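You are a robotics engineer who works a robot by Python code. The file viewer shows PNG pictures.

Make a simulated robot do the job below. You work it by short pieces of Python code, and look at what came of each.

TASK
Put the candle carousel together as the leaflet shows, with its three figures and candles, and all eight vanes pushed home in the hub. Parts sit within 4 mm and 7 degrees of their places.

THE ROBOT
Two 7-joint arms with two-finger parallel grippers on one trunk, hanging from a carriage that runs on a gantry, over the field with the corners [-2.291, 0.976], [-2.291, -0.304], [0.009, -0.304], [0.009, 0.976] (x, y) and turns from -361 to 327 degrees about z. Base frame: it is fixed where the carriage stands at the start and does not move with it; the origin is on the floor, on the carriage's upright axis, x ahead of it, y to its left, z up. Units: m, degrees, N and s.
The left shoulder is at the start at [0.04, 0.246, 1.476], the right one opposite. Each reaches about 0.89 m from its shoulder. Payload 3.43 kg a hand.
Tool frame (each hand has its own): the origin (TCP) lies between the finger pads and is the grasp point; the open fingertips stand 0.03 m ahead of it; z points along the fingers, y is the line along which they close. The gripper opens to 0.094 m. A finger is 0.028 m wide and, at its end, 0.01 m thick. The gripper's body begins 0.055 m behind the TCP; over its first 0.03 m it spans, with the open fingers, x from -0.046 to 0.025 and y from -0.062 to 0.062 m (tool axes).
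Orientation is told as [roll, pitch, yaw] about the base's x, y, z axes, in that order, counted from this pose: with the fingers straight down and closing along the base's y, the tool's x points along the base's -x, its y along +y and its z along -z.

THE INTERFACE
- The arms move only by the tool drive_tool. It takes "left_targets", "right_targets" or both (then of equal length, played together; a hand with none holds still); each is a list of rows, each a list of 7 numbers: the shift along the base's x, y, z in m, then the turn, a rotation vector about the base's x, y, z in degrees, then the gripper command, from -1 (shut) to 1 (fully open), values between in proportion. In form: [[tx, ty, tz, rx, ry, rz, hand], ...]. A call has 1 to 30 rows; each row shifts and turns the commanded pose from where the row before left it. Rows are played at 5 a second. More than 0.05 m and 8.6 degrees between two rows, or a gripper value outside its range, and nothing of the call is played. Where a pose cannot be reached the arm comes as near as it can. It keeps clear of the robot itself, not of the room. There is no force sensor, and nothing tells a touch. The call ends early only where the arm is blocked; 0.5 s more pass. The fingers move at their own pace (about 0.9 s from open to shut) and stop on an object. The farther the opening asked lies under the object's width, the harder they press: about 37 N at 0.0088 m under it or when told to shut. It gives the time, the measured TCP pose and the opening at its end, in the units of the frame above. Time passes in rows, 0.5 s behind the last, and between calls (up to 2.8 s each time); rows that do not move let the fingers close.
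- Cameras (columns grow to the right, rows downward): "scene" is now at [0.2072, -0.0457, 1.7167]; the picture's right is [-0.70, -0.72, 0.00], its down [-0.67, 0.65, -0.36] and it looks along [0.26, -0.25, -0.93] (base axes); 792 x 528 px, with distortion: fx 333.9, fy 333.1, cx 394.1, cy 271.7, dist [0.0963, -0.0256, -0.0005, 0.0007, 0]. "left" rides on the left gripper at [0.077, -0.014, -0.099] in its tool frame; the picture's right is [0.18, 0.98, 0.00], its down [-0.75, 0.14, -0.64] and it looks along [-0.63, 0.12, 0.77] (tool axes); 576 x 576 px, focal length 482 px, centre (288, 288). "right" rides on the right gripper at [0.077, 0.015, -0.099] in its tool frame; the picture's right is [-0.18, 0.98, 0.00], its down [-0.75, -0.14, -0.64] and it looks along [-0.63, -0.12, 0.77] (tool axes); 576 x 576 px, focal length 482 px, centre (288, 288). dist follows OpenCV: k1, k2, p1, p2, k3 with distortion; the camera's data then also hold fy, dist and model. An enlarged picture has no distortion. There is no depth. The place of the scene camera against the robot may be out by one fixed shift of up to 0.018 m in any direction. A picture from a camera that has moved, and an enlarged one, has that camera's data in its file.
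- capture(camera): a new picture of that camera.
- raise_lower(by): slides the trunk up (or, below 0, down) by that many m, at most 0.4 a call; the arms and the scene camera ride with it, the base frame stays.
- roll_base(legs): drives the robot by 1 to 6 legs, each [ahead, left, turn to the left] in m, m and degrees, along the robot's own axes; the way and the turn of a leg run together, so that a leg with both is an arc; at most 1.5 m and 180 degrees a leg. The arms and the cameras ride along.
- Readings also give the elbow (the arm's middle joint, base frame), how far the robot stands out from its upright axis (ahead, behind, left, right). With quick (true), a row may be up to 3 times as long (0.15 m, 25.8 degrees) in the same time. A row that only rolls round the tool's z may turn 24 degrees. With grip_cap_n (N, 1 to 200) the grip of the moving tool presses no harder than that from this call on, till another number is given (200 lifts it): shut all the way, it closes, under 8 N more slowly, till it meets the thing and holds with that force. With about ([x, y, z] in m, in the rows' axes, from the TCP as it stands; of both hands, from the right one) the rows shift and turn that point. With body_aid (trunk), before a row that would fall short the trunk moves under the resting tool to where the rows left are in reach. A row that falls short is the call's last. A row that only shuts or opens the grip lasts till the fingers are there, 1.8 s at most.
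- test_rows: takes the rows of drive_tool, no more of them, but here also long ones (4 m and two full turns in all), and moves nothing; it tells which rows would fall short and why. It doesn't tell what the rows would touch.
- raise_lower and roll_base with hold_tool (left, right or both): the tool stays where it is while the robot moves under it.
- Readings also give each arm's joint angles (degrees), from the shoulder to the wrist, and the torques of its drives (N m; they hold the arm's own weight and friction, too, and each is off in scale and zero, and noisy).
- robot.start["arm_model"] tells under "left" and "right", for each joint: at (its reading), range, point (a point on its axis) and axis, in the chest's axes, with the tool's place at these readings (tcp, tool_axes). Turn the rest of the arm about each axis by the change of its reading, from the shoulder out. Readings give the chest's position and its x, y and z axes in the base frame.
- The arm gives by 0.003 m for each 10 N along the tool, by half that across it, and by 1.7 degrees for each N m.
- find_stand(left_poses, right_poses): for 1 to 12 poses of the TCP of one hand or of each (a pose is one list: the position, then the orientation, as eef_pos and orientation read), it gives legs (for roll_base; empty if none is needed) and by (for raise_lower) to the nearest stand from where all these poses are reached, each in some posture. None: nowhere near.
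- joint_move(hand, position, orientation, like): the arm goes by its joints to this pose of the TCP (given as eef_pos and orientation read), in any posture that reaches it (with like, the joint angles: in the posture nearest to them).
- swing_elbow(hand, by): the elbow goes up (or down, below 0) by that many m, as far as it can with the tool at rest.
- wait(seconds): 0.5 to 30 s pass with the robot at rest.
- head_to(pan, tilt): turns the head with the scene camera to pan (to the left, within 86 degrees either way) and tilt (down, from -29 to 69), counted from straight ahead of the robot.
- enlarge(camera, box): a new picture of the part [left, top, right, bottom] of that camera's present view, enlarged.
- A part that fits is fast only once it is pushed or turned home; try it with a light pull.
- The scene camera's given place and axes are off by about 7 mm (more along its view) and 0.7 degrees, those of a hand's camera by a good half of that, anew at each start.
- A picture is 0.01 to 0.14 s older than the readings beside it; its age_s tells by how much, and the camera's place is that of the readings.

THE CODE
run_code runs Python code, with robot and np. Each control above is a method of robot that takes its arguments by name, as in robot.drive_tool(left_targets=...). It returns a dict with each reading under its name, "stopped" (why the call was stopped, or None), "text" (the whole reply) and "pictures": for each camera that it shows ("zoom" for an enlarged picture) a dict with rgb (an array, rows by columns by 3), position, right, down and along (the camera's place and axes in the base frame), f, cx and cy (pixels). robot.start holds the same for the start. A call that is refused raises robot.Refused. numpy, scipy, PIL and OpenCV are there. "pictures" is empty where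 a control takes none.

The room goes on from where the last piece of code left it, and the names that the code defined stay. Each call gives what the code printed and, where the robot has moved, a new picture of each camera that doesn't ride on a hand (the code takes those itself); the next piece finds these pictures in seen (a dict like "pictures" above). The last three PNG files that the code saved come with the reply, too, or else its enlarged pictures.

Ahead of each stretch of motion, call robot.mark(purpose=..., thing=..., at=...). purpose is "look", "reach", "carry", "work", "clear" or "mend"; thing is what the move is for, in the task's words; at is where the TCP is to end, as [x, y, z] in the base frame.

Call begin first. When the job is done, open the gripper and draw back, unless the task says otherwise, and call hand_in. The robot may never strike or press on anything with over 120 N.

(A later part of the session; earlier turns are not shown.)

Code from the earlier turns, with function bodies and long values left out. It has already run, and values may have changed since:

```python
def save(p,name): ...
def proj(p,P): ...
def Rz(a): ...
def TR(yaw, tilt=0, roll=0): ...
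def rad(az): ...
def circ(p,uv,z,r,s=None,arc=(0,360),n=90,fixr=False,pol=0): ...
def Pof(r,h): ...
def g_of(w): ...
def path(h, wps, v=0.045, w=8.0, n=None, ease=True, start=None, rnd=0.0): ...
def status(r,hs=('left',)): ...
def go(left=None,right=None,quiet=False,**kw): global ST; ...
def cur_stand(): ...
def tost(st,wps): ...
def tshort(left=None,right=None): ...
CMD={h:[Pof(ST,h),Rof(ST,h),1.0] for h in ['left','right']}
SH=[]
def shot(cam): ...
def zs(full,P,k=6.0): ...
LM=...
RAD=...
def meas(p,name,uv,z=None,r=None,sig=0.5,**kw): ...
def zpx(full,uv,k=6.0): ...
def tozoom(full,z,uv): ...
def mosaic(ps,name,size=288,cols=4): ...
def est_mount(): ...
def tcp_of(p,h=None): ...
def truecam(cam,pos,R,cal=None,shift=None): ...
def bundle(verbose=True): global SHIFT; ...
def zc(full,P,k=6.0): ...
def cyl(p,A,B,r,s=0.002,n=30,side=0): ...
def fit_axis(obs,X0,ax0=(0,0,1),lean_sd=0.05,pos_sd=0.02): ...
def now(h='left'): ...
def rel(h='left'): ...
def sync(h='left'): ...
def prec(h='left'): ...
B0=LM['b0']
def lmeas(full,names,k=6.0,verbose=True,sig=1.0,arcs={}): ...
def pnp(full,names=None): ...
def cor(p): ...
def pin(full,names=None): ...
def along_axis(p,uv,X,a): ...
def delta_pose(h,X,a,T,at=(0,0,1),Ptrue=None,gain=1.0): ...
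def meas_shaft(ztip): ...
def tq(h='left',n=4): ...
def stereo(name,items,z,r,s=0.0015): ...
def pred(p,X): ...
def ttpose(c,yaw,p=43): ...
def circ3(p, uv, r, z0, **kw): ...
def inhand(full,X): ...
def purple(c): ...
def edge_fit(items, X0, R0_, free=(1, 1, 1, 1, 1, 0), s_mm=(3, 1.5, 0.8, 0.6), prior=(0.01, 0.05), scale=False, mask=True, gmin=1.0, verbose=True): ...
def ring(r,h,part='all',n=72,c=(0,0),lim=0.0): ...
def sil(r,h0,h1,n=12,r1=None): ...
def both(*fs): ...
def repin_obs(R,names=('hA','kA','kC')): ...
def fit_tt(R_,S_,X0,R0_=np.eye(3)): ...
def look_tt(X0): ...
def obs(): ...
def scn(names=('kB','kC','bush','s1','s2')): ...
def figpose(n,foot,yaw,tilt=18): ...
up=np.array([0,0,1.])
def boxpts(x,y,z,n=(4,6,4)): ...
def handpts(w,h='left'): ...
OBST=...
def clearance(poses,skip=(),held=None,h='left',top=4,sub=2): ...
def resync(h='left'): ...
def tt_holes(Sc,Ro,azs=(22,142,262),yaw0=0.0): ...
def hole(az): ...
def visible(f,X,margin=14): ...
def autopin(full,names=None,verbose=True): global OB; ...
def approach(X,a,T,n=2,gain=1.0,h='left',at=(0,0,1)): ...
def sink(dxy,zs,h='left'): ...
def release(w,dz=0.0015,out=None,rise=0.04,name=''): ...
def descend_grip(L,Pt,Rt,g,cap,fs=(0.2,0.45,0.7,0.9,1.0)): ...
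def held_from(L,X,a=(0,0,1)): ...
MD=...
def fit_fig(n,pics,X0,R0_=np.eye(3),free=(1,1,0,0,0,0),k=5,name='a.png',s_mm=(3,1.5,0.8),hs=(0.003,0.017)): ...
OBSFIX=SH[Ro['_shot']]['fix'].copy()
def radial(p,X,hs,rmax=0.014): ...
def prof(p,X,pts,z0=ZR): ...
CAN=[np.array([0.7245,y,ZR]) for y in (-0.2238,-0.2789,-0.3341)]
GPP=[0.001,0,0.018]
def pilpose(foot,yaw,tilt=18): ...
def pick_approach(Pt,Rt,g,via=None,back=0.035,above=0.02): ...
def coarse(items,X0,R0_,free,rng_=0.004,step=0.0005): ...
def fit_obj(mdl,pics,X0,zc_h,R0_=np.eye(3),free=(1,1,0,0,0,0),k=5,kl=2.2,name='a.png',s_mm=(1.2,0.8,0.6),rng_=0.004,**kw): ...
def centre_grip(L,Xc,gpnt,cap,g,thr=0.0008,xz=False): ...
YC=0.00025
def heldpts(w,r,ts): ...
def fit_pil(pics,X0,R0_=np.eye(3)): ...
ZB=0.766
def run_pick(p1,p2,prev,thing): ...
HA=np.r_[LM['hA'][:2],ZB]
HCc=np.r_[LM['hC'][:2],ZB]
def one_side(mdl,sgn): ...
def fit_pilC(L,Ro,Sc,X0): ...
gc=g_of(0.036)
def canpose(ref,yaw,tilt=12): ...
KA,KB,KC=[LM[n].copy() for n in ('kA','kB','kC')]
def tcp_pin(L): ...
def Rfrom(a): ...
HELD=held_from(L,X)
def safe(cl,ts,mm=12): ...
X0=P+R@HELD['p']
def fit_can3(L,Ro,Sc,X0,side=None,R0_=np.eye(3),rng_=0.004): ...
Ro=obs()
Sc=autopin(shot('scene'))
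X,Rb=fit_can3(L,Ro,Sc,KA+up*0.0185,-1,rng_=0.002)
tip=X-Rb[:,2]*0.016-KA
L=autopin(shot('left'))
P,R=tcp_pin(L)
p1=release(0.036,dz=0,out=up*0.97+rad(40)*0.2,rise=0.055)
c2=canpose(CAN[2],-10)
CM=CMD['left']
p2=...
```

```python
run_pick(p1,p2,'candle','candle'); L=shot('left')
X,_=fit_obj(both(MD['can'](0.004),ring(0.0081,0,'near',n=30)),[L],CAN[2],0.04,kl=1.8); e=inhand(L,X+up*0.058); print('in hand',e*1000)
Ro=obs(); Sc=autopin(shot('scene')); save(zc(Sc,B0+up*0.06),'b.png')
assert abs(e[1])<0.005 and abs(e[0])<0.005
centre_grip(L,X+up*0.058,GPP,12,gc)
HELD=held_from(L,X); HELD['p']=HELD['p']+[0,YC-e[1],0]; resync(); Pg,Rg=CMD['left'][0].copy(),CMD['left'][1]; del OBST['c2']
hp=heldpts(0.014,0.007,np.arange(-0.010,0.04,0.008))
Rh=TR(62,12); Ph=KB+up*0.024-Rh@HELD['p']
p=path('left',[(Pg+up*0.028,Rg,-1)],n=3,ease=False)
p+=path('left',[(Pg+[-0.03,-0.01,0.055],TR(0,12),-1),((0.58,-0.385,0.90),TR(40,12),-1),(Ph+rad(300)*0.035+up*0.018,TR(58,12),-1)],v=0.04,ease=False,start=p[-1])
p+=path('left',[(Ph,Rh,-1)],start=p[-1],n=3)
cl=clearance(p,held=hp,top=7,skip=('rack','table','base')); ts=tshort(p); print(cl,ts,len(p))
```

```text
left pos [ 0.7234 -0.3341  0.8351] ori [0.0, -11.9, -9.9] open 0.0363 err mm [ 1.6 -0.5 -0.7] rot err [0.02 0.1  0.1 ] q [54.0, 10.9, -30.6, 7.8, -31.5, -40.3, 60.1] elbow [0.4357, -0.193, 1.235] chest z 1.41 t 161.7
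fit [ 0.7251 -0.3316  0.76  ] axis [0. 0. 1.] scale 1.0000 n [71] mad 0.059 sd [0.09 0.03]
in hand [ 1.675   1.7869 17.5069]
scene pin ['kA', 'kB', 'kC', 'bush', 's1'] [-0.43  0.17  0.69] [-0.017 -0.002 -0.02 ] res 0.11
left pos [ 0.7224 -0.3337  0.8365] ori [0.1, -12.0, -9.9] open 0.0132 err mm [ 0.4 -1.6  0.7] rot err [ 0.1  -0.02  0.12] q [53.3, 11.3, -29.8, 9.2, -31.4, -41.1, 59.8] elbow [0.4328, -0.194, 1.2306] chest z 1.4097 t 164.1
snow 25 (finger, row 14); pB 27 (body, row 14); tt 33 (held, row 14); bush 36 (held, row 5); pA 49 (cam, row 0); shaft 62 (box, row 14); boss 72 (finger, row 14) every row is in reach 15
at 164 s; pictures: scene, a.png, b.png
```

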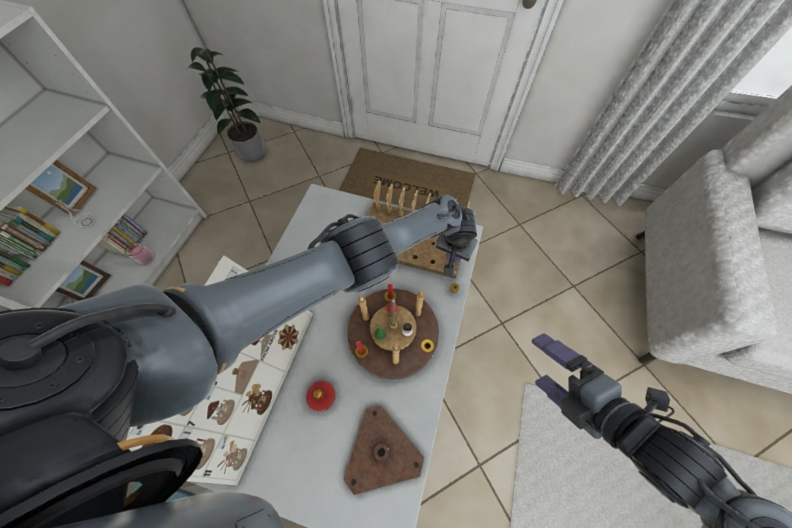

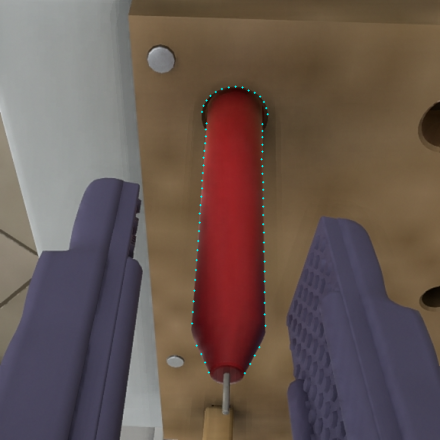

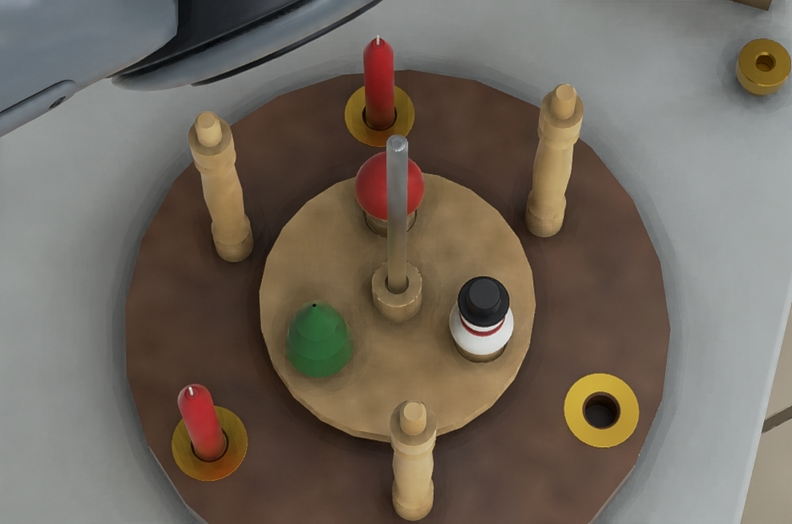

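```python
robot.mark(purpose='carry',thing='candle',at=[float(x) for x in Ph-up*0.025])
go(p); L=autopin(shot('left')); Ro=obs(); Sc=autopin(shot('scene'))
P,R=tcp_pin(L); X0=P+R@HELD['p']; print((X0-KB)*1000,R@HELD['a'])
z=zc(L,X0+up*0.01,1.8); X,Rb=edge_fit([(z,MD['canfull'])],X0,Rfrom(R@HELD['a']),free=(1,1,0,0,0,0),s_mm=(2,1,0.7),gmin=2); print((X-KB)*1000)
mosaic([z,zc(Ro,X0+up*0.01,5),zc(Sc,X0)],'a.png',500)
```

```text
left pos [ 0.4644 -0.3292  0.8679] ori [-0.3, -12.0, 62.0] open 0.0132 err mm [-1.1  2.   2.4] rot err [-0.14 -0.26 -0.06] q [5.6, 5.5, -10.6, 87.7, -47.1, -97.1, 151.2] elbow [0.2327, -0.0972, 1.0785] chest z 1.4101 t 167.5
left pin ['kB'] [-0.23  0.31  0.12] [0.014 0.008 0.007] res 0.01
scene pin ['kA', 'bush', 's1', 's2', 's3', 's4'] [ 0.15  0.35 -0.22] [-0.027  0.004 -0.001] res 0.34
[-0.6394  0.0094 25.7345] [-0.0042  0.0028  1.    ]
fit [ 0.4653 -0.3297  0.7918] axis [-0.0042  0.0028  1.    ] scale 1.0000 n [57] mad 0.054 sd [0.04 0.08]
[-0.9797 -0.3276 25.7345]
at 167 s; pictures: scene, a.png
```

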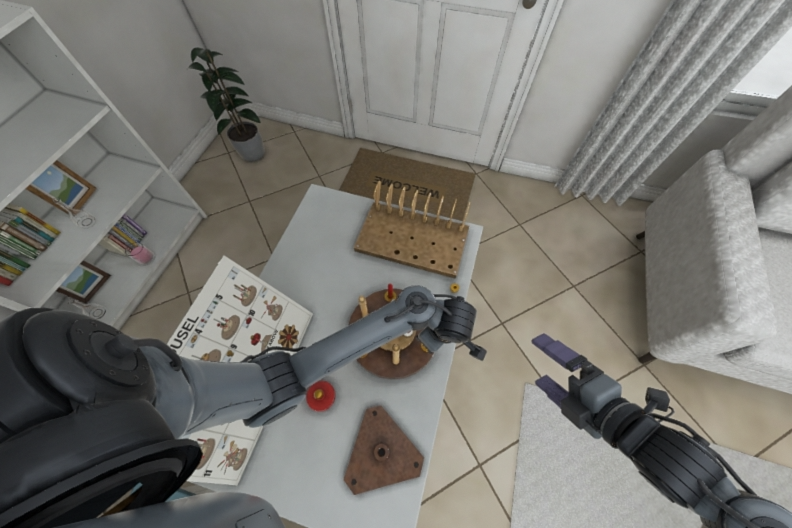

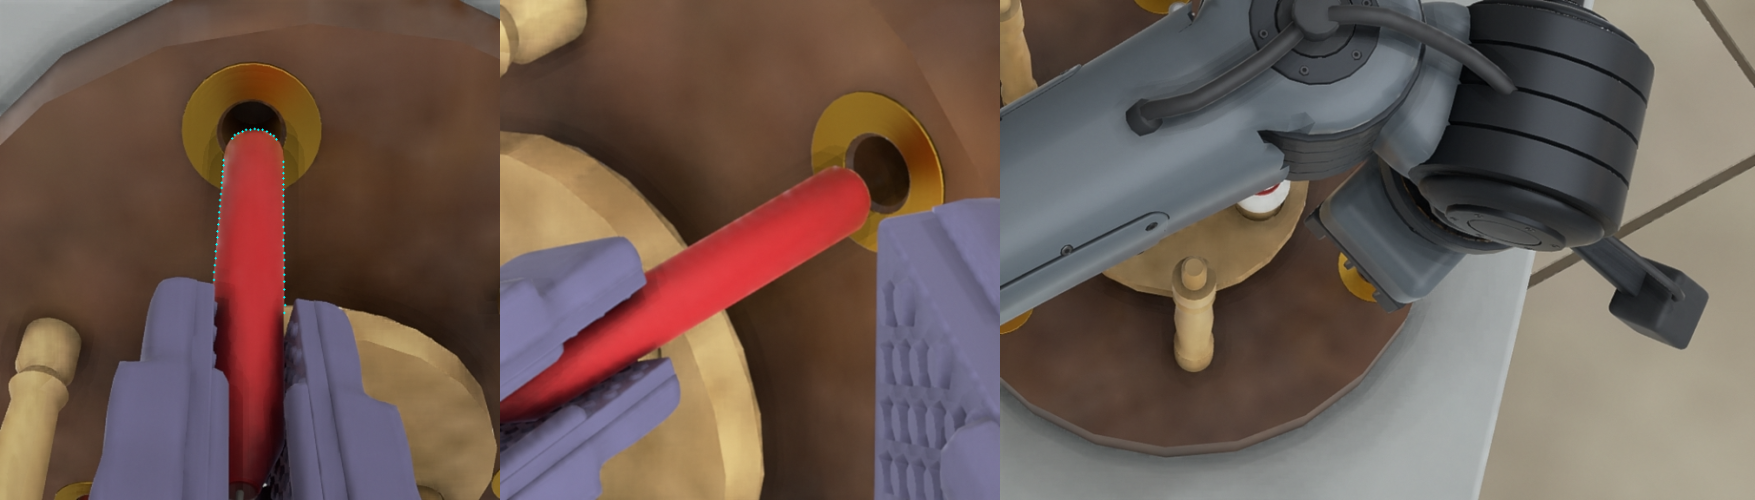

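```python
go(sink((0.0008,0.0002),(0.004,0.008,0.012,0.017,0.022,0.0255,0.0275))); tq(n=2)
L=autopin(shot('left')); P,R=tcp_pin(L); print('by hand',(P+R@HELD['p']-KB)*1000); save(zc(L,KB+up*0.04,1.7),'a.png')
OBST['cB']=(*KB[:2],0.007,0.853)
p1=release(0.036,dz=0,out=up*0.97+rad(242)*0.2,rise=0.055)
TP=np.array([0.1973,-0.2886,0.7487]); cx=np.array([B0[0],B0[1],0])
def bosspose(c,yaw,tilt,clear=0.003):
    R=TR(yaw,tilt); Q=R@np.array([[0.0138,0,0.03],[-0.0138,0,0.03]]).T
    P=np.array(c,float)-R@[0,0,0.024]; P[2]=c[2]+clear-Q[2].min(); return P,R
for tilt in [8,15]:
  for y0,y1 in [(40,-28),(20,-48),(-50,2),(0,52)]:
    a=bosspose(TP,y0,tilt); b=bosspose(cx+up*1.0,y1,tilt); c=bosspose(cx+up*0.906,y1,tilt); d=bosspose([0.6578,-0.3624,0.752],-15,tilt)
    W=[p1[-1],((0.33,-0.35,0.92),TR(y0,tilt),0),(a[0]+up*0.05,a[1],0),(*a,0),(a[0]+up*0.1,a[1],0),((0.3,-0.27,1.02),TR((y0+y1)/2,tilt),0),(*b,0),(*c,0),(b[0]+up*0.01,b[1],0),((0.64,-0.35,0.99),d[1],0),(*d,0)]
    print(tilt,y0,y1,tshort(W))
```

```text
left pos [ 0.4648 -0.3312  0.8387] ori [-0.1, -11.9, 61.9] open 0.0132 err mm [-1.5 -0.2  0.7] rot err [-0.13 -0.04 -0.12] q [7.4, 8.6, -15.5, 82.5, -44.4, -91.6, 152.8] elbow [0.2489, -0.0879, 1.0782] chest z 1.4102 t 169.2
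[0.4644, -0.3292, 0.8679] [9.99, 1.06, 2.57, 8.93, 0.1, -0.08, -0.11]
[0.4648, -0.3312, 0.8387] [9.66, 0.92, 3.05, 8.28, 0.26, 0.05, -0.06]
left pin ['kB'] [ 0.62 -0.62 -0.23] [-0.023 -0.016 -0.015] res 0.03
by hand [ 0.958   0.3031 -2.8372]
8 40 -28 left hand would fall short: row 7, 8, 9, 10 (row 7: the arm would meet the robot's body; short by 0.067 m and 12.0 degrees; another posture of the arm reaches the last pose)
8 20 -48 left hand would fall short: row 7, 8, 9, 10, 11 (row 7: the arm would meet the robot's body; short by 0.121 m and 22.0 degrees; another posture of the arm reaches the last pose)
8 -50 2 every row is in reach
8 0 52 left hand would fall short: row 7, 9, 10 (row 7: joint 6 at its end (1 is at the shoulder); short by 0.125 m and 18.0 degrees; another posture of the arm reaches the last pose)
15 40 -28 left hand would fall short: row 7, 9, 10 (row 7: the arm would meet the robot's body; short by 0.034 m and 6.0 degrees; another posture of the arm reaches the last pose)
15 20 -48 left hand would fall short: row 7, 8, 9, 10, 11 (row 7: the arm would meet the robot's body; short by 0.073 m and 13.0 degrees; another posture of the arm reaches the last pose)
15 -50 2 left hand would fall short: row 10 (row 10: the arm would meet the robot's body; short by 0.155 m and 12.0 degrees; another posture of the arm reaches the last pose)
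15 0 52 left hand would fall short: row 7, 9, 10 (row 7: joint 6 at its end (1 is at the shoulder); short by 0.146 m and 22.0 degrees; another posture of the arm reaches the last pose)
at 169 s; pictures: scene, a.png
```

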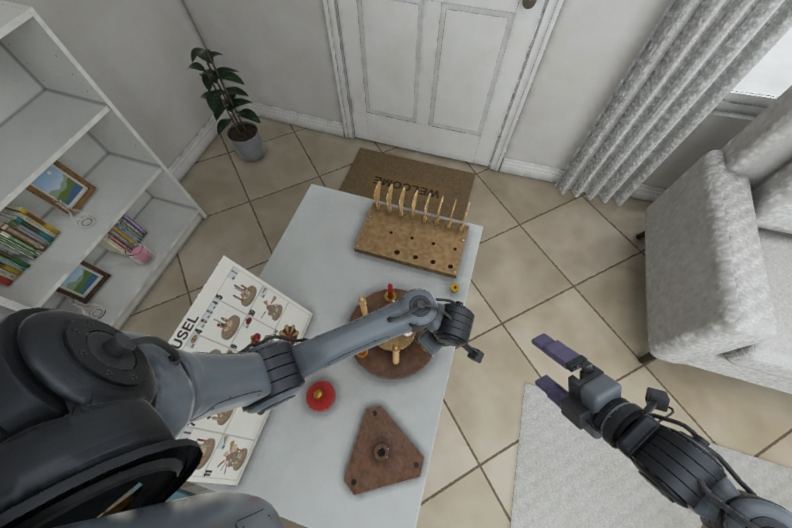

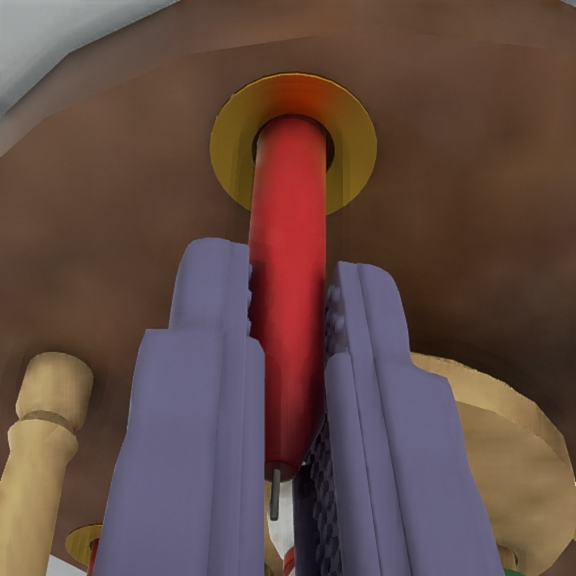

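```python
def bosspose(c,yaw,tilt,clear=0.003,h=0.009):
    # axis crosses the pad from near its lowest corner
    R=TR(yaw,tilt); s,cs=np.sin(np.radians(tilt)),np.cos(np.radians(tilt))
    xa=min(0.0138,0.002+0.010*tilt/43); P=np.array(c,float)-R@[xa,0,0.03]; P[2]=c[2]+clear-(R@[0.0138,0,0.03])[2]; return P,R
for tilt in [25,35]:
  for y0,y1 in [(8,-60),(23,-45),(-22,-90),(-72,-20)]:
    a=bosspose(TP,y0,tilt); b=bosspose(cx+up*1.0,y1,tilt); c=bosspose(cx+up*0.906,y1,tilt); d=bosspose([0.6578,-0.3624,0.752],-35,tilt); e=bosspose(cx+up*1.01,-50,tilt)
    W=[p1[-1],((0.33,-0.35,0.92),TR(y0,tilt),0),(a[0]+up*0.05,a[1],0),(*a,0),(a[0]+up*0.1,a[1],0),((0.3,-0.22,1.02),TR((y0+y1)/2,tilt),0),(*b,0),(*c,0),(b[0]+up*0.01,b[1],0),((0.66,-0.35,1.01),d[1],0),(*d,0),((0.66,-0.35,1.01),d[1],0),(*e,0)]
    print(tilt,y0,y1,tshort(W))
```

```text
25 8 -60 left hand would fall short: row 6, 7, 8, 9, 10, 11, 13 (row 6: joint 4 at its end (1 is at the shoulder); short by 0.041 m and 7.0 degrees; another posture of the arm reaches the last pose)
25 23 -45 left hand would fall short: row 6, 7, 8, 9, 11 (row 6: joint 4 at its end (1 is at the shoulder); short by 0.033 m and 6.0 degrees; another posture of the arm reaches the last pose)
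25 -22 -90 left hand would fall short: row 6, 7, 8 (row 6: joint 4 at its end (1 is at the shoulder); short by 0.05 m and 9.0 degrees; another posture of the arm reaches the last pose)
25 -72 -20 left hand would fall short: row 6, 7 (row 6: joint 4 at its end (1 is at the shoulder); short by 0.058 m and 8.0 degrees; another posture of the arm reaches the last pose)
35 8 -60 left hand would fall short: row 6, 7, 8, 9, 10, 11 (row 6: joint 4 at its end (1 is at the shoulder); short by 0.031 m and 6.0 degrees; another posture of the arm reaches the last pose)
35 23 -45 left hand would fall short: row 6, 7, 8, 9, 10 (row 6: joint 6 at its end (1 is at the shoulder); short by 0.178 m and 32.0 degrees; another posture of the arm reaches the last pose)
35 -22 -90 left hand would fall short: row 6, 7, 8, 9, 10, 11, 12 (row 6: joint 3, 4, 7 at its end (1 is at the shoulder); short by 0.056 m and 10.0 degrees; another posture of the arm reaches the last pose)
35 -72 -20 left hand would fall short: row 6, 7 (row 6: joint 4 at its end (1 is at the shoulder); short by 0.042 m and 6.0 degrees; another posture of the arm reaches the last pose)
at 169 s; pictures: scene
```

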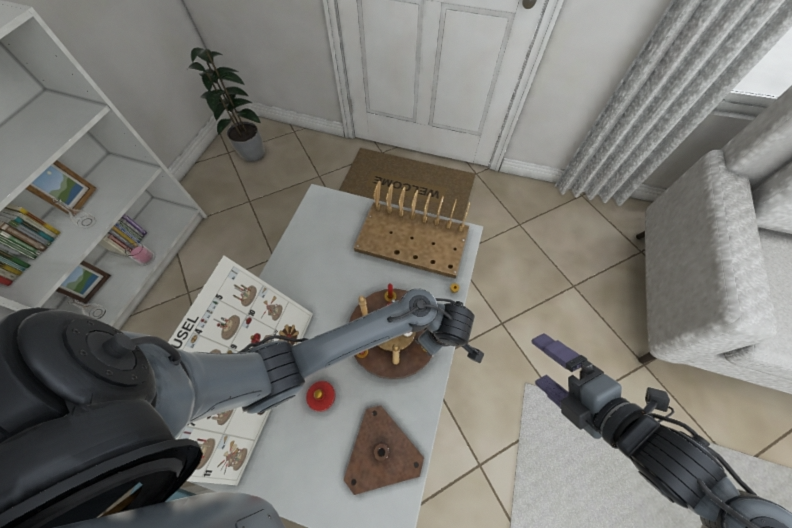

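```python
for ch in [1.45,1.476]:
  st=(*cur_stand()[:3],ch)
  for tilt,y0,y1 in [(8,40,-28),(8,60,-8),(15,40,-28),(25,8,-60)]:
    a=bosspose(TP,y0,tilt); b=bosspose(cx+up*0.995,y1,tilt); c=bosspose(cx+up*0.906,y1,tilt); s=''
    W=[((0.44,-0.37,0.92),TR(60,12),0),((0.33,-0.35,0.92),TR(y0,tilt),0),(*a,0),(a[0]+up*0.1,a[1],0),((0.34,-0.28,1.015),TR((y0+y1)/2,tilt),0),(*b,0),(*c,0),(b[0]+up*0.01,b[1],0)]
    for tb in [25,35]:
        d=bosspose([0.6578,-0.3624,0.752],-30,tb); e=bosspose(cx+up*1.0,-30,tb)
        print(ch,tilt,y0,y1,tb,tshort(tost(st,W+[((0.66,-0.35,1.0),d[1],0),(*d,0),((0.66,-0.35,1.0),d[1],0),(*e,0)])))
```

```text
1.45 8 40 -28 25 left hand would fall short: row 6, 8, 9, 12 (row 6: the arm would meet the robot's body; short by 0.027 m and 6.0 degrees; another posture of the arm reaches the last pose)
1.45 8 40 -28 35 left hand would fall short: row 6, 8 (row 6: the arm would meet the robot's body; short by 0.027 m and 6.0 degrees; another posture of the arm reaches the last pose)
1.45 8 60 -8 25 left hand would fall short: row 12 (row 12: the arm would meet the robot's body; short by 0.012 m and 0.0 degrees; another posture of the arm reaches the last pose)
1.45 8 60 -8 35 every row is in reach
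1.45 15 40 -28 25 every row is in reach
1.45 15 40 -28 35 every row is in reach
1.45 25 8 -60 25 left hand would fall short: row 6, 7, 8, 9, 12 (row 6: the arm would meet the robot's body; short by 0.086 m and 19.0 degrees; another posture of the arm reaches the last pose)
1.45 25 8 -60 35 left hand would fall short: row 6, 7, 8, 9 (row 6: the arm would meet the robot's body; short by 0.086 m and 19.0 degrees; another posture of the arm reaches the last pose)
1.476 8 40 -28 25 left hand would fall short: row 8, 12 (row 8: the arm would meet the robot's body; short by 0.006 m and 0.0 degrees; another posture of the arm reaches the last pose)
1.476 8 40 -28 35 left hand would fall short: row 8 (row 8: the arm would meet the robot's body; short by 0.006 m and 0.0 degrees; another posture of the arm reaches the last pose)
1.476 8 60 -8 25 every row is in reach
1.476 8 60 -8 35 every row is in reach
1.476 15 40 -28 25 every row is in reach
1.476 15 40 -28 35 every row is in reach
1.476 25 8 -60 25 every row is in reach
1.476 25 8 -60 35 every row is in reach
at 169 s; pictures: scene
```

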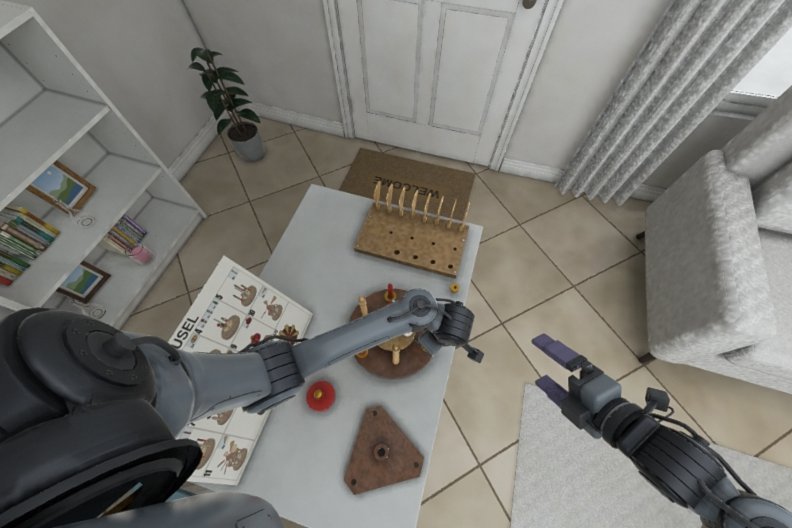

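```python
p1=release(0.036,dz=0.001,out=up*0.97+rad(242)*0.2,rise=0.04)
robot.mark(purpose='clear',thing='candle',at=[float(x) for x in p1[-1][0]+up*0.066]); go(p1,quiet=True)
ST=robot.raise_lower(by=0.066,hold_tool='right'); resync(); resync('right'); status(ST,['left','right'])
Ro=shot('right'); Sc=autopin(shot('scene'))
gt=g_of(0.06); a=bosspose(TP,8,25)
p2=path('left',[((0.38,-0.375,0.935),TR(45,17),gt),((0.25,-0.32,0.87),TR(15,25),gt),(a[0]+up*0.035+[-0.004,0,0],a[1],gt)],v=0.04); p2=[(P,R,gt) for P,R,g in p2]
cl=clearance(p2,top=6); ts=tshort(p2); print(cl,ts,len(p2)); safe(cl,ts)
robot.mark(purpose='reach',thing='top plate',at=[float(x) for x in a[0]]); go(p2)
L=shot('left'); Ro=shot('right'); Sc=autopin(shot('scene')); save(L,'a.png'); save(zc(Sc,B0+up*0.06),'b.png'); save(Ro,'c.png')
```

```text
left pos [ 0.4633 -0.3373  0.9421] ori [-0.1, -12.0, 61.9] open 0.0363 err mm [-0.  -0.7 -0.2] rot err [-0.02  0.01 -0.06] q [5.5, 4.6, -11.1, 89.2, -42.4, -99.1, 147.0] elbow [0.2291, -0.0989, 1.1405] chest z 1.4747 t 172.8
right pos [ 0.4148 -0.5472  1.0371] ori [-54.7, -1.8, 134.3] open 0.0942 err mm [ 0.2  0.4 -0.3] rot err [ 0.04  0.   -0.11] q [18.7, 9.4, -14.8, 79.0, -71.5, -24.7, -76.8] elbow [-0.0092, -0.6143, 1.1669] chest z 1.4747 t 172.8
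scene pin ['kA', 'kB', 's1', 's2', 's3', 's4'] [-0.11  0.25 -0.21] [-0.024 -0.012 -0.004] res 0.23
topboss 25 (finger, row 9); top 38 (finger, row 9); pB 41 (finger, row 0); table 49 (finger, row 9); cB 62 (finger, row 0); pA 70 (finger, row 0) every row is in reach 10
left pos [ 0.1908 -0.2911  0.8188] ori [-0.3, -25.4, 8.2] open 0.0603 err mm [ 3.  -1.7 -0.9] rot err [-0.21 -0.43  0.07] q [22.9, 21.7, -106.0, 91.4, -12.1, -84.9, 154.7] elbow [0.3178, -0.0671, 1.1722] chest z 1.4747 t 175.2
scene pin ['kA', 'kB', 'kC', 'bush', 's1', 's2', 's3', 's4'] [-0.09  0.47 -0.06] [-0.026  0.001 -0.012] res 0.31
at 175 s; pictures: scene, a.png, b.png, c.png
```

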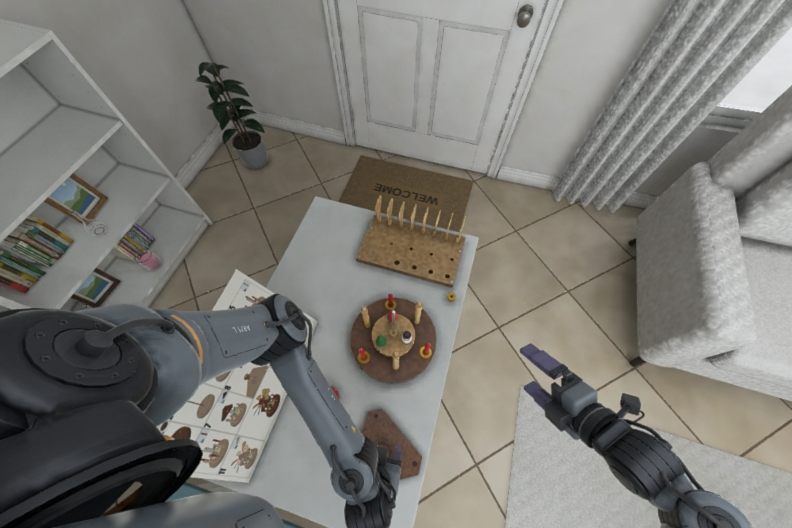

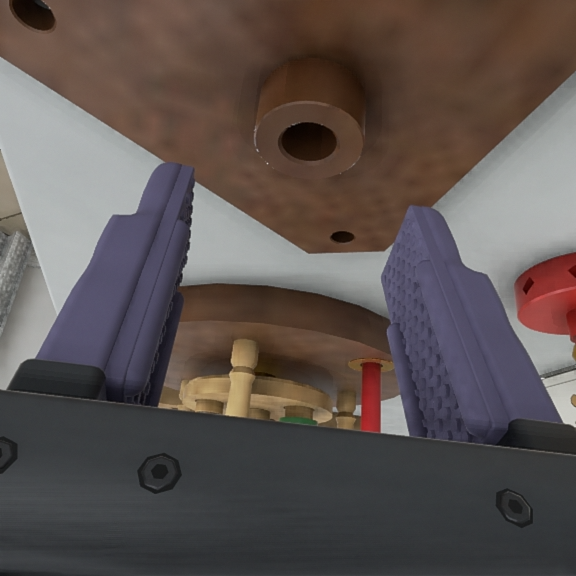

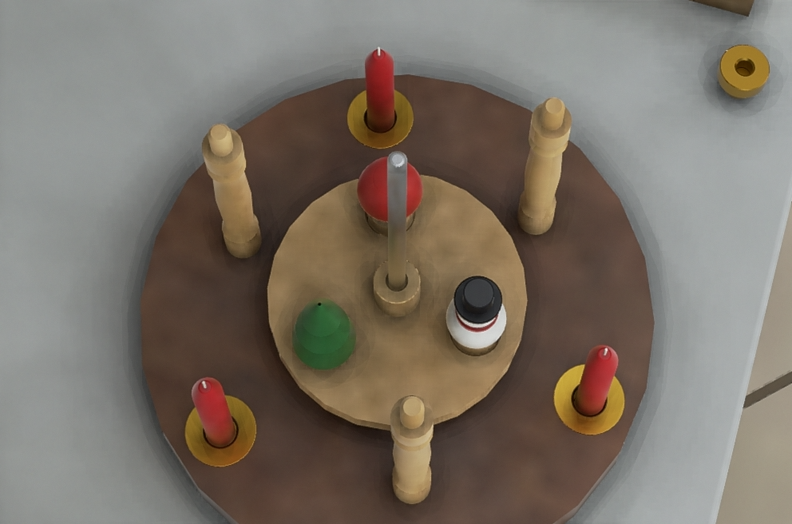

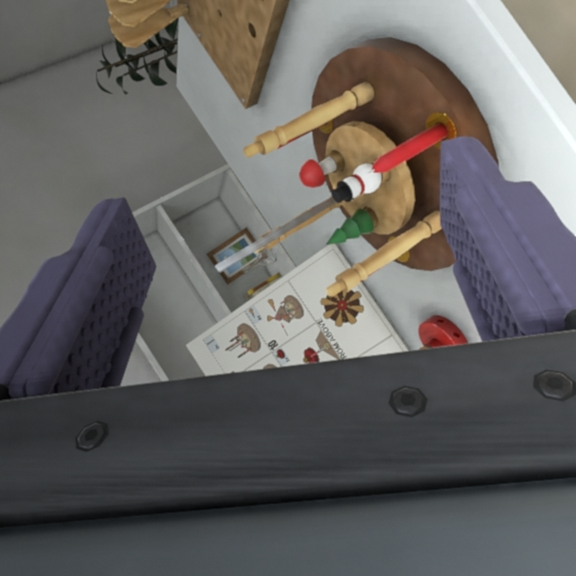

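```python
def pin_obs(Ro):
    global OBSFIX
    lmeas(Ro,['empty','s2'],verbose=True); lmeas(Ro,['kB'],verbose=True,arcs={'kB':(-110,30)}); pin(Ro); OBSFIX=SH[Ro['_shot']]['fix'].copy()
RAD['empty']=0.0086
pin_obs(Ro)
PT3={}
for n,Hh in [('A',HA),('B',np.r_[LM['hB'][:2],ZB]),('C',HCc)]:
    mdl=both(MD['pilfull'],ring(0.0037,0.1454,'all',n=20))
    X,Rb=fit_obj(mdl,[Ro,Sc] if n!='C' else [Sc],Hh,[0.075],free=(1,1,0,1,1,0) if n!='C' else (0,0,0,1,1,0),k=3.0,rng_=0,name='b.png'); PT3[n]=X+Rb[:,2]*0.140; print(n,(PT3[n]-Hh)*1000)
XS,RS=fit_obj(both(sil(0.0039,0.08,0.19,30),ring(0.0028,0.196,'all',n=16)),[Ro,Sc],B0,[0.15],free=(0,0,0,1,1,0),k=5,rng_=0,name='c.png',s_mm=(2,1.2,0.7)); SHTOP=XS+RS[:,2]*0.196; print('shaft top',SHTOP-B0)
X,_=fit_obj(both(ring(0.0165,0.016,'all'),sil(0.017,0.002,0.014,6),ring(0.0086,0.016,'all',n=36)),[L],TP,0.01,kl=3,free=(1,1,0,0,0,0)); print(X-TP)
```

```text
empty [-0.69  1.2 ] r 8.47 mad 0.16
s2 [-0.85  2.95] r 3.27 mad 0.16
kB [-1.13 -0.01] r 17.16 mad 0.02
right pin [ 0.47  1.35 -0.06] [-0.098  0.01  -0.143] res 0.4
fit [ 0.5466 -0.2805  0.766 ] axis [-0.0011  0.0005  1.    ] scale 1.0000 n [155, 152] mad 0.127 sd [0.04 0.06 0.7  0.47]
A [  0.2181  -0.3172 139.9999]
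fit [ 0.4031 -0.2604  0.766 ] axis [ 0.     -0.0012  1.    ] scale 1.0000 n [134, 151] mad 0.143 sd [0.04 0.06 0.7  0.45]
B [  0.5484  -0.1501 139.9999]
fit [ 0.4916 -0.1457  0.766 ] axis [0.0007 0.0046 1.    ] scale 1.0000 n [154] mad 0.203 sd [0.43 0.45]
C [  0.0979   0.6454 139.9985]
fit [ 0.4801 -0.2286  0.7808] axis [-0.0075 -0.0092  0.9999] scale 1.0000 n [68, 76] mad 0.056 sd [0.19 0.18]
shaft top [-0.0015 -0.0018  0.196 ]
fit [ 0.1987 -0.2876  0.7487] axis [0. 0. 1.] scale 1.0000 n [93] mad 0.150 sd [0.05 0.05]
[0.0014 0.001  0.    ]
at 175 s; pictures: b.png, c.png, a.png
```

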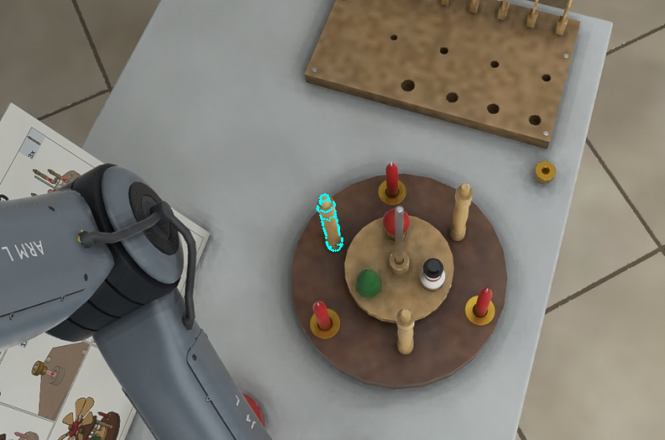

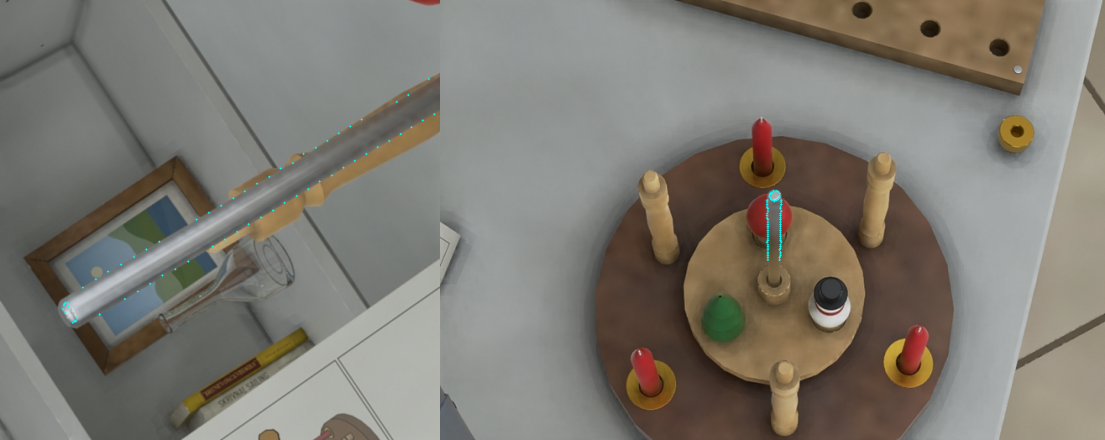

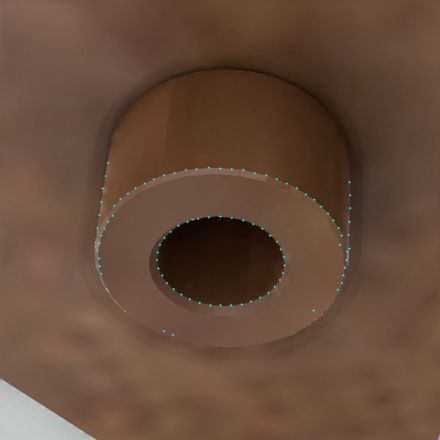

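```python
import inspect
print(list(MD.keys()))
print(OBST.keys())
save(L,'a.png')
```

```text
['mush', 'snow', 'tree', 'pil', 'pilfull', 'can', 'canfull']
dict_keys(['shaft', 'base', 'tt', 'boss', 'mush', 'hub', 'knob', 'top', 'topboss', 'bush', 'v0_0', 'v0_1', 'v0_2', 'v1_0', 'v1_1', 'v1_2', 'v2_0', 'v2_1', 'v2_2', 'v3_0', 'v3_1', 'v3_2', 'v4_0', 'v4_1', 'v4_2', 'v5_0', 'v5_1', 'v5_2', 'v6_0', 'v6_1', 'v6_2', 'v7_0', 'v7_1', 'v7_2', 'tree', 'snow', 'pB', 'pA', 'pC', 'cC', 'cA', 'cB'])
at 175 s; pictures: a.png
```

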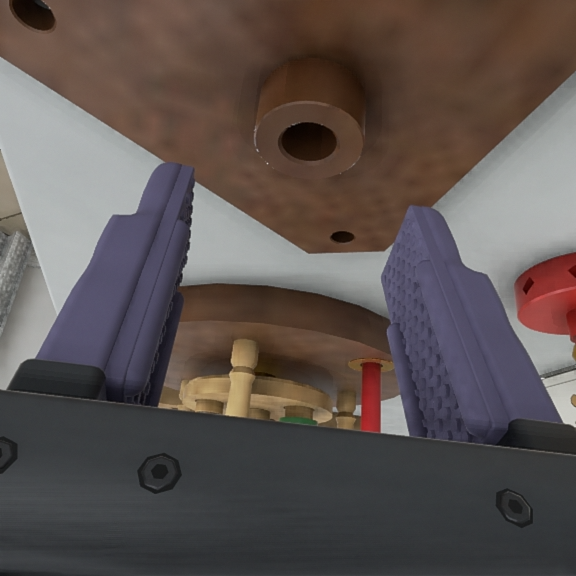

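```python
a=bosspose(X,8,25); print(a[0], tcp_of(L)[0])
tgt=np.array([SHTOP[0],SHTOP[1],1.0])
for yaw in (-60.1,59.9):
    b=bosspose(tgt,yaw,25); c=bosspose([B0[0],B0[1],0.906],yaw,25)
    for via in ([0.34,-0.28,1.015],[0.33,-0.26,1.015]):
        wps=[(a[0],a[1],-1),(a[0]+up*0.1,a[1],-1),(np.array(via),TR((8+yaw)/2,25),-1),(b[0],b[1],-1),(c[0],c[1],-1)]
        print(yaw,via,tshort(wps)[:400])
print(PT3,SHTOP)
print(ST['text'])
```

```text
[ 0.1932 -0.2883  0.7847] [ 0.1904 -0.2899  0.8204]
-60.1 [0.34, -0.28, 1.015] every row is in reach
-60.1 [0.33, -0.26, 1.015] every row is in reach
59.9 [0.34, -0.28, 1.015] every row is in reach
59.9 [0.33, -0.26, 1.015] every row is in reach
{'A': array([ 0.5465, -0.2804,  0.906 ]), 'B': array([ 0.4031, -0.2605,  0.906 ]), 'C': array([ 0.4917, -0.1451,  0.906 ])} [ 0.4786 -0.2304  0.9768]
clock: 175.2
left_eef_pos: [0.1908, -0.2911, 0.8188]
left_orientation: [-0.3, -25.4, 8.2]
left_opening: 0.0603
left_joint angles: [22.9, 21.7, -106.0, 91.4, -12.1, -84.9, 154.7]
left_joint torques: [4.03, -0.36, 4.43, 7.51, 0.19, -0.31, -0.11]
left_elbow: [0.3178, -0.0671, 1.1722]
right_eef_pos: [0.4147, -0.547, 1.0375]
right_orientation: [-54.6, -1.8, 134.4]
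right_opening: 0.0942
right_joint angles: [18.7, 9.4, -14.8, 79.1, -71.5, -24.7, -76.7]
right_joint torques: [15.58, -1.38, 3.18, 9.63, 0.39, 0.98, -0.07]
right_elbow: [-0.0092, -0.6143, 1.1669]
left joints allow a turn about the tool's z of: [360.0, -150.0]
trunk travel left (down, up): [-0.629, 0.152]
robot x, y, heading: [-0.0037, -0.2708, -32.3]
stands out: [0.578, 0.094, 0.418, 0.359]
chest position: [-0.0005, -0.2709, 1.4747]
chest axes: [[0.8453, -0.5343, 0.0], [0.5343, 0.8453, 0.0001], [-0.0001, -0.0001, 1.0]]
head pan, tilt: [49.9, 62.1]
at 175 s; pictures: scene
```

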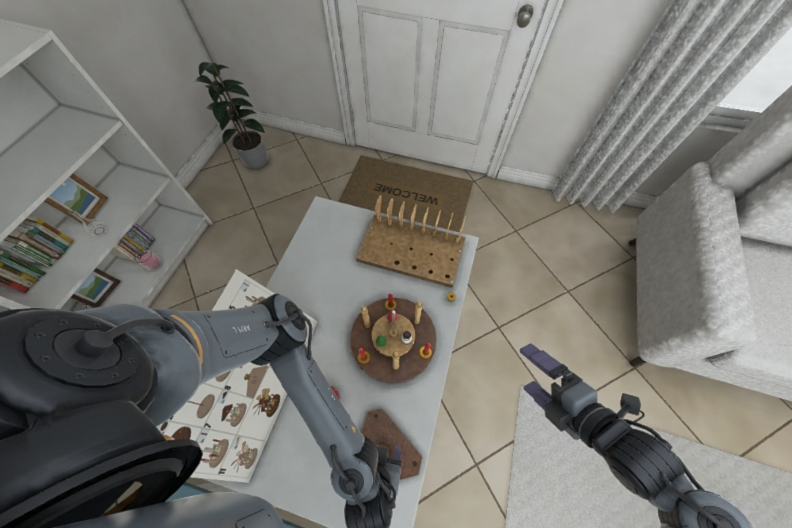

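```python
Xb=(np.array(X)+np.array(TP))/2
a=bosspose(Xb,8,25)
robot.mark(purpose='reach',thing='top plate',at=[float(x) for x in a[0]])
descend_grip(L,a[0],a[1],gt,28)
L=shot('left'); save(L,'a.png'); tq(n=2); print(ST['left_opening'] if 'left_opening' in ST else ST.keys())
```

```text
left pos [ 0.19   -0.2893  0.7851] ori [0.1, -24.7, 7.9] open 0.0331 err mm [ 0.2 -0.9  1.1] rot err [-0.09 -0.08 -0.01] q [21.4, 19.2, -107.5, 83.5, -5.0, -79.6, 149.4] elbow [0.3055, -0.0732, 1.1653] chest z 1.4747 t 178.0
left TCP [ 0.1885 -0.2899  0.7848] err mm [-1.34 -1.58  0.79] deg [0.06 0.01 0.09]
[0.1908, -0.2911, 0.8188] [4.03, -0.36, 4.43, 7.51, 0.19, -0.31, -0.11]
[0.19, -0.2893, 0.7851] [4.48, -0.46, 3.45, 6.95, 0.45, -0.15, -0.04]
0.0331
at 178 s; pictures: scene, a.png
```

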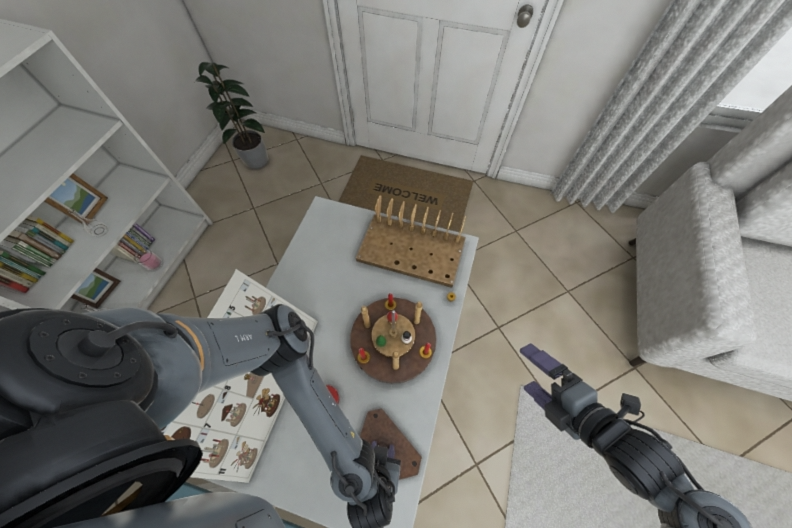

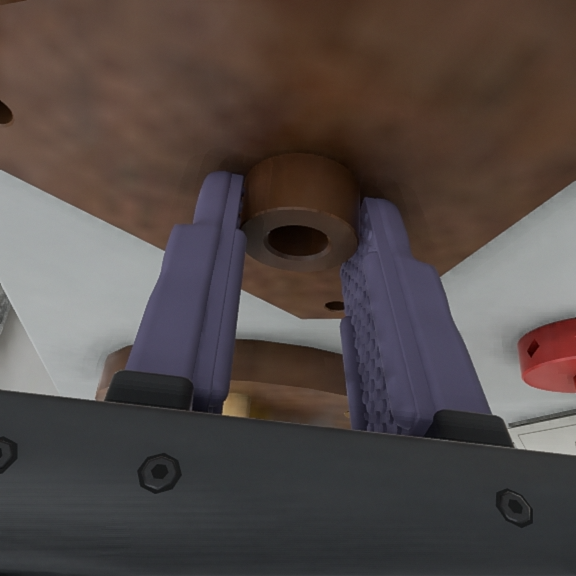

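```python
Lg=L
z1=zc(L,[0.197,-0.2886,0.7647],3.0); save(z1,'a.png')
S=shot('scene'); autopin(S)
z2=zc(S,[0.197,-0.2886,0.7487],4.0); save(z2,'b.png')
```

```text
scene pin ['kA', 'kB', 'kC', 'bush', 's1', 's2', 's3', 's4'] [-0.01  0.75 -0.12] [-0.049  0.005 -0.001] res 0.44
at 178 s; pictures: a.png, b.png
```

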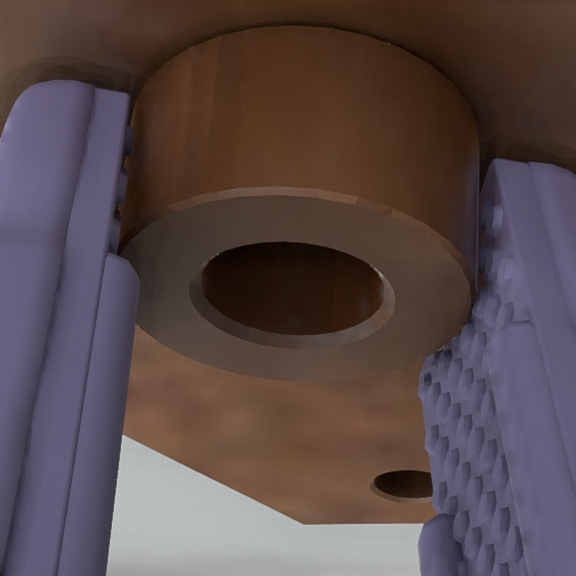

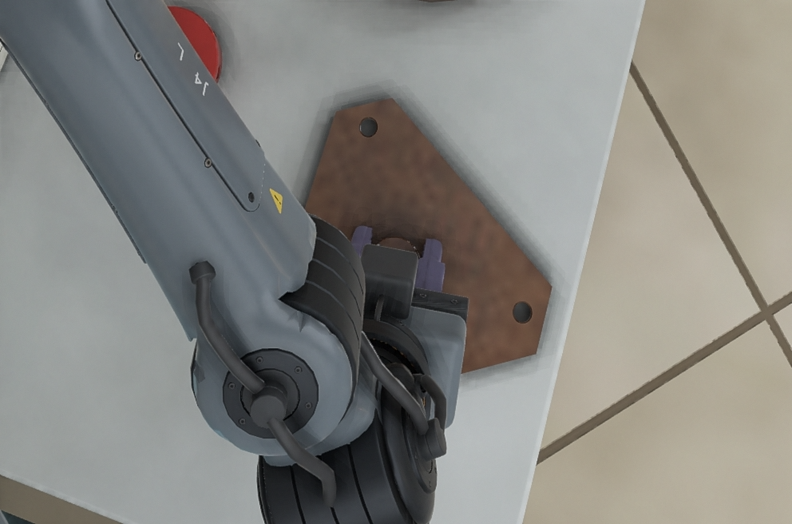

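```python
hs=[]
for az in (30.2,270.1):
    P=np.array(TP)+0.0837*rad(az); z=zc(S,P,6); c=circ(z,proj(z,P)[0],0.7487,0.0057,s=0.003); print(az,c['X'],c['r'],c['mad']); hs.append(c['X'])
d=hs[0]-hs[1]; print('edge az',np.degrees(np.arctan2(d[1],d[0])),np.linalg.norm(d)/np.sqrt(3))
mid=(hs[0]+hs[1])/2; nrm=np.array([-d[1],d[0],0])/np.linalg.norm(d); cen=mid+nrm*np.linalg.norm(d)/np.sqrt(3)/2; print('centre',cen)
mdl=both(ring(0.0164,0.016,'all',90),ring(0.0089,0.016,'all',60),sil(0.017,0.004,0.013,6),ring(0.017,0.0,'near',60,lim=0.3))
Xf,Rf=fit_obj(mdl,[L],cen,0.012,free=(1,1,1,0,0,0),kl=3.0,rng_=0.004)
print(Xf, inhand(L,Xf))
```

```text
30.2 [ 0.2699 -0.2455  0.7487] 0.006137187095625613 0.07772687978674017
270.1 [ 0.1974 -0.3717  0.7487] 0.005992901165639251 0.06037553270080804
edge az 60.13184442437956 0.08402678517370926
centre [ 0.1972 -0.2877  0.7487]
fit [ 0.1923 -0.2894  0.7524] axis [0. 0. 1.] scale 1.0000 n [140] mad 0.116 sd [0.18 0.08 0.13]
[ 0.1923 -0.2894  0.7524] [ 0.01   -0.0001  0.0311]
at 178 s; pictures: a.png
```

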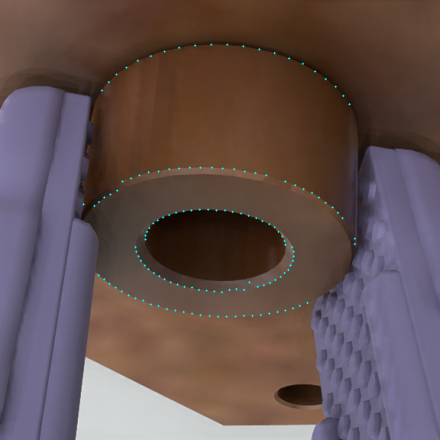

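```python
z=zc(L,[0.197,-0.2886,0.7627],3.0)
for hh in (0.016,0.017,0.018):
    c1=circ(z,(295,288),0.7487+hh,0.0172,s=0.0012); c2=circ(z,(293,294),0.7487+hh,0.0094,s=0.0006)
    print(hh,c1['X'],c1['r'],c1['mad'],c2['X'],c2['r'],c2['mad'])
mdl=both(ring(0.0164,0.016,'all',90),sil(0.017,0.004,0.013,6),ring(0.017,0.0,'near',60,lim=0.3))
Xf,Rf=fit_obj(mdl,[L],[0.1962,-0.2888,0.7487],0.012,free=(1,1,0,0,0,0),kl=3.0,rng_=0.002,scale=True)
print(Xf, inhand(L,Xf))
```

```text
0.016 [ 0.1934 -0.2886  0.7647] 0.017892154791968904 0.28152677472478504 [ 0.1954 -0.289   0.7647] 0.010086048198353624 0.20511935939885975
0.017 [ 0.1919 -0.2892  0.7657] 0.017522520938103074 0.26766659932815107 [ 0.194  -0.2894  0.7657] 0.009992662850972745 0.25056913318999197
0.018 [ 0.1904 -0.2895  0.7667] 0.017418644220648108 0.2864144146730897 [ 0.1922 -0.2898  0.7667] 0.010015976147655805 0.25594922172071044
fit [ 0.197  -0.2881  0.7487] axis [0. 0. 1.] scale 1.0427 n [83] mad 0.055 sd [0.04 0.06 1.43]
[ 0.197  -0.2881  0.7487] [0.0072 0.0005 0.0364]
at 178 s; pictures: a.png
```

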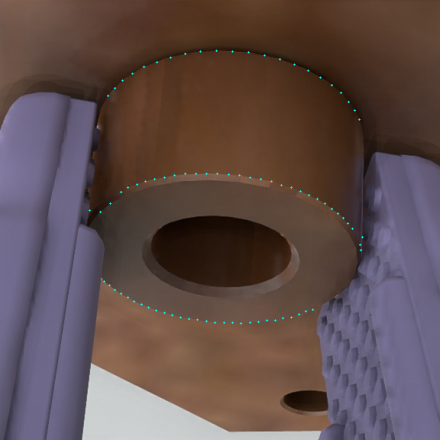

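```python
Pg=(tcp_of(L)[0]+Pof(ST,'left'))/2; Rg=tcp_of(L)[1]
HP=dict(p=np.array([0.0072,0.0003,0.0364]),a=Rg.T@up, e=Rg.T@rad(30.13))
resync('left'); P0,R0c,_=CMD['left']
dyaw=-37.85-30.13
Rn=Rz(dyaw)@R0c
Pn=np.array([SHTOP[0],SHTOP[1],0.9985])-Rn@HP['p']
wps=[(P0+up*0.03,R0c,-1),(P0+[0.02,0,0.13],Rz(dyaw*0.2)@R0c,-1),(np.array([0.325,-0.265,1.042]),Rz(dyaw*0.62)@R0c,-1),(Pn+up*0.004+[-0.03,-0.008,0],Rz(dyaw*0.95)@R0c,-1),(Pn,Rn,-1)]
p=path('left',wps,v=0.04,w=7)
an=np.radians(np.arange(0,360,6)); pl=[]
for r in (0.03,0.06): pl+=[[r*np.cos(t),r*np.sin(t),-0.0107] for t in an]
for az in (30.13,150.13,270.13):
    for r in (0.07,0.085,0.1):
        for s in np.linspace(-1,1,5): pl.append(rad(az)*r+rad(az+90)*s*(0.018+(0.1-r)*0.58)-up*0.0107)
PLT=dict(w=0.034,pts=[('plate',HP['p']+np.array(pl)@Rg,0)])
print(len(p),Pn,tshort(p)); print(clearance(p[2:],skip=('top','topboss'),held=PLT,top=6)); print(OBST['shaft'])
print(clearance(p[3:],skip=('top','topboss','table'),held=PLT,top=6))
```

```text
14 [ 0.474  -0.2231  1.0346] every row is in reach
shaft 14 (plate, row 10); pB 28 (plate, row 4); table 46 (plate, row 0); base 57 (plate, row 0); pC 76 (plate, row 11); pA 76 (plate, row 11)
(np.float64(0.48012051809730777), np.float64(-0.22858027861772792), 0.004, 0.977)
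shaft 14 (plate, row 9); pB 28 (plate, row 3); base 62 (plate, row 0); pC 76 (plate, row 10); pA 76 (plate, row 10); hub 99 (plate, row 0)
at 178 s; pictures: scene
```

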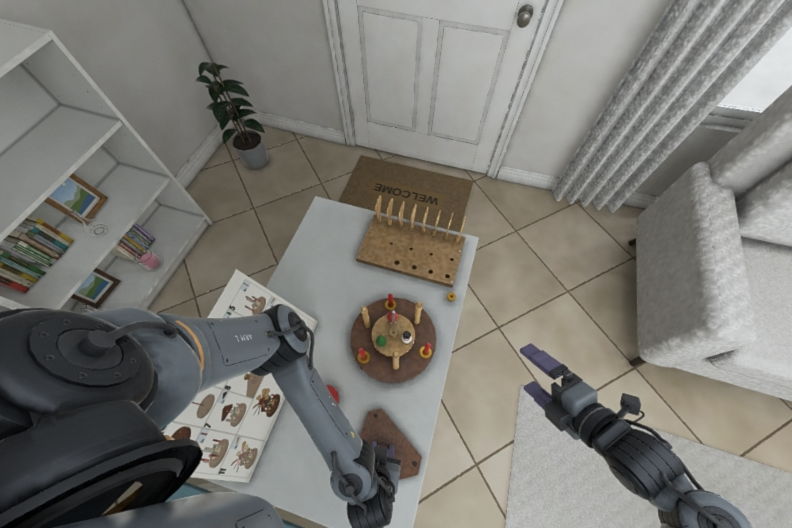

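```python
robot.mark(purpose='carry',thing='top plate',at=[float(x) for x in Pn-up*0.092])
print([np.round(x[0],3).tolist() for x in p])
go(p[:9]); L=shot('left'); save(L,'a.png'); R_=obs(); save(R_,'b.png'); prest=p[9:]
```

```text
[[0.189, -0.29, 0.805], [0.195, -0.29, 0.842], [0.202, -0.29, 0.878], [0.209, -0.29, 0.914], [0.233, -0.285, 0.941], [0.258, -0.279, 0.968], [0.282, -0.274, 0.995], [0.307, -0.269, 1.022], [0.334, -0.262, 1.042], [0.369, -0.253, 1.041], [0.403, -0.243, 1.04], [0.437, -0.233, 1.039], [0.462, -0.226, 1.036], [0.474, -0.223, 1.035]]
left pos [ 0.3353 -0.2618  1.0414] ori [-0.2, -24.7, -36.0] open 0.0332 err mm [ 1.   0.6 -0.3] rot err [-0.31  0.18 -0.18] q [-21.8, 43.2, -27.8, 137.6, -23.2, -75.5, 69.1] elbow [0.2259, 0.1417, 1.2265] chest z 1.475 t 180.8
at 181 s; pictures: scene, a.png, b.png
```

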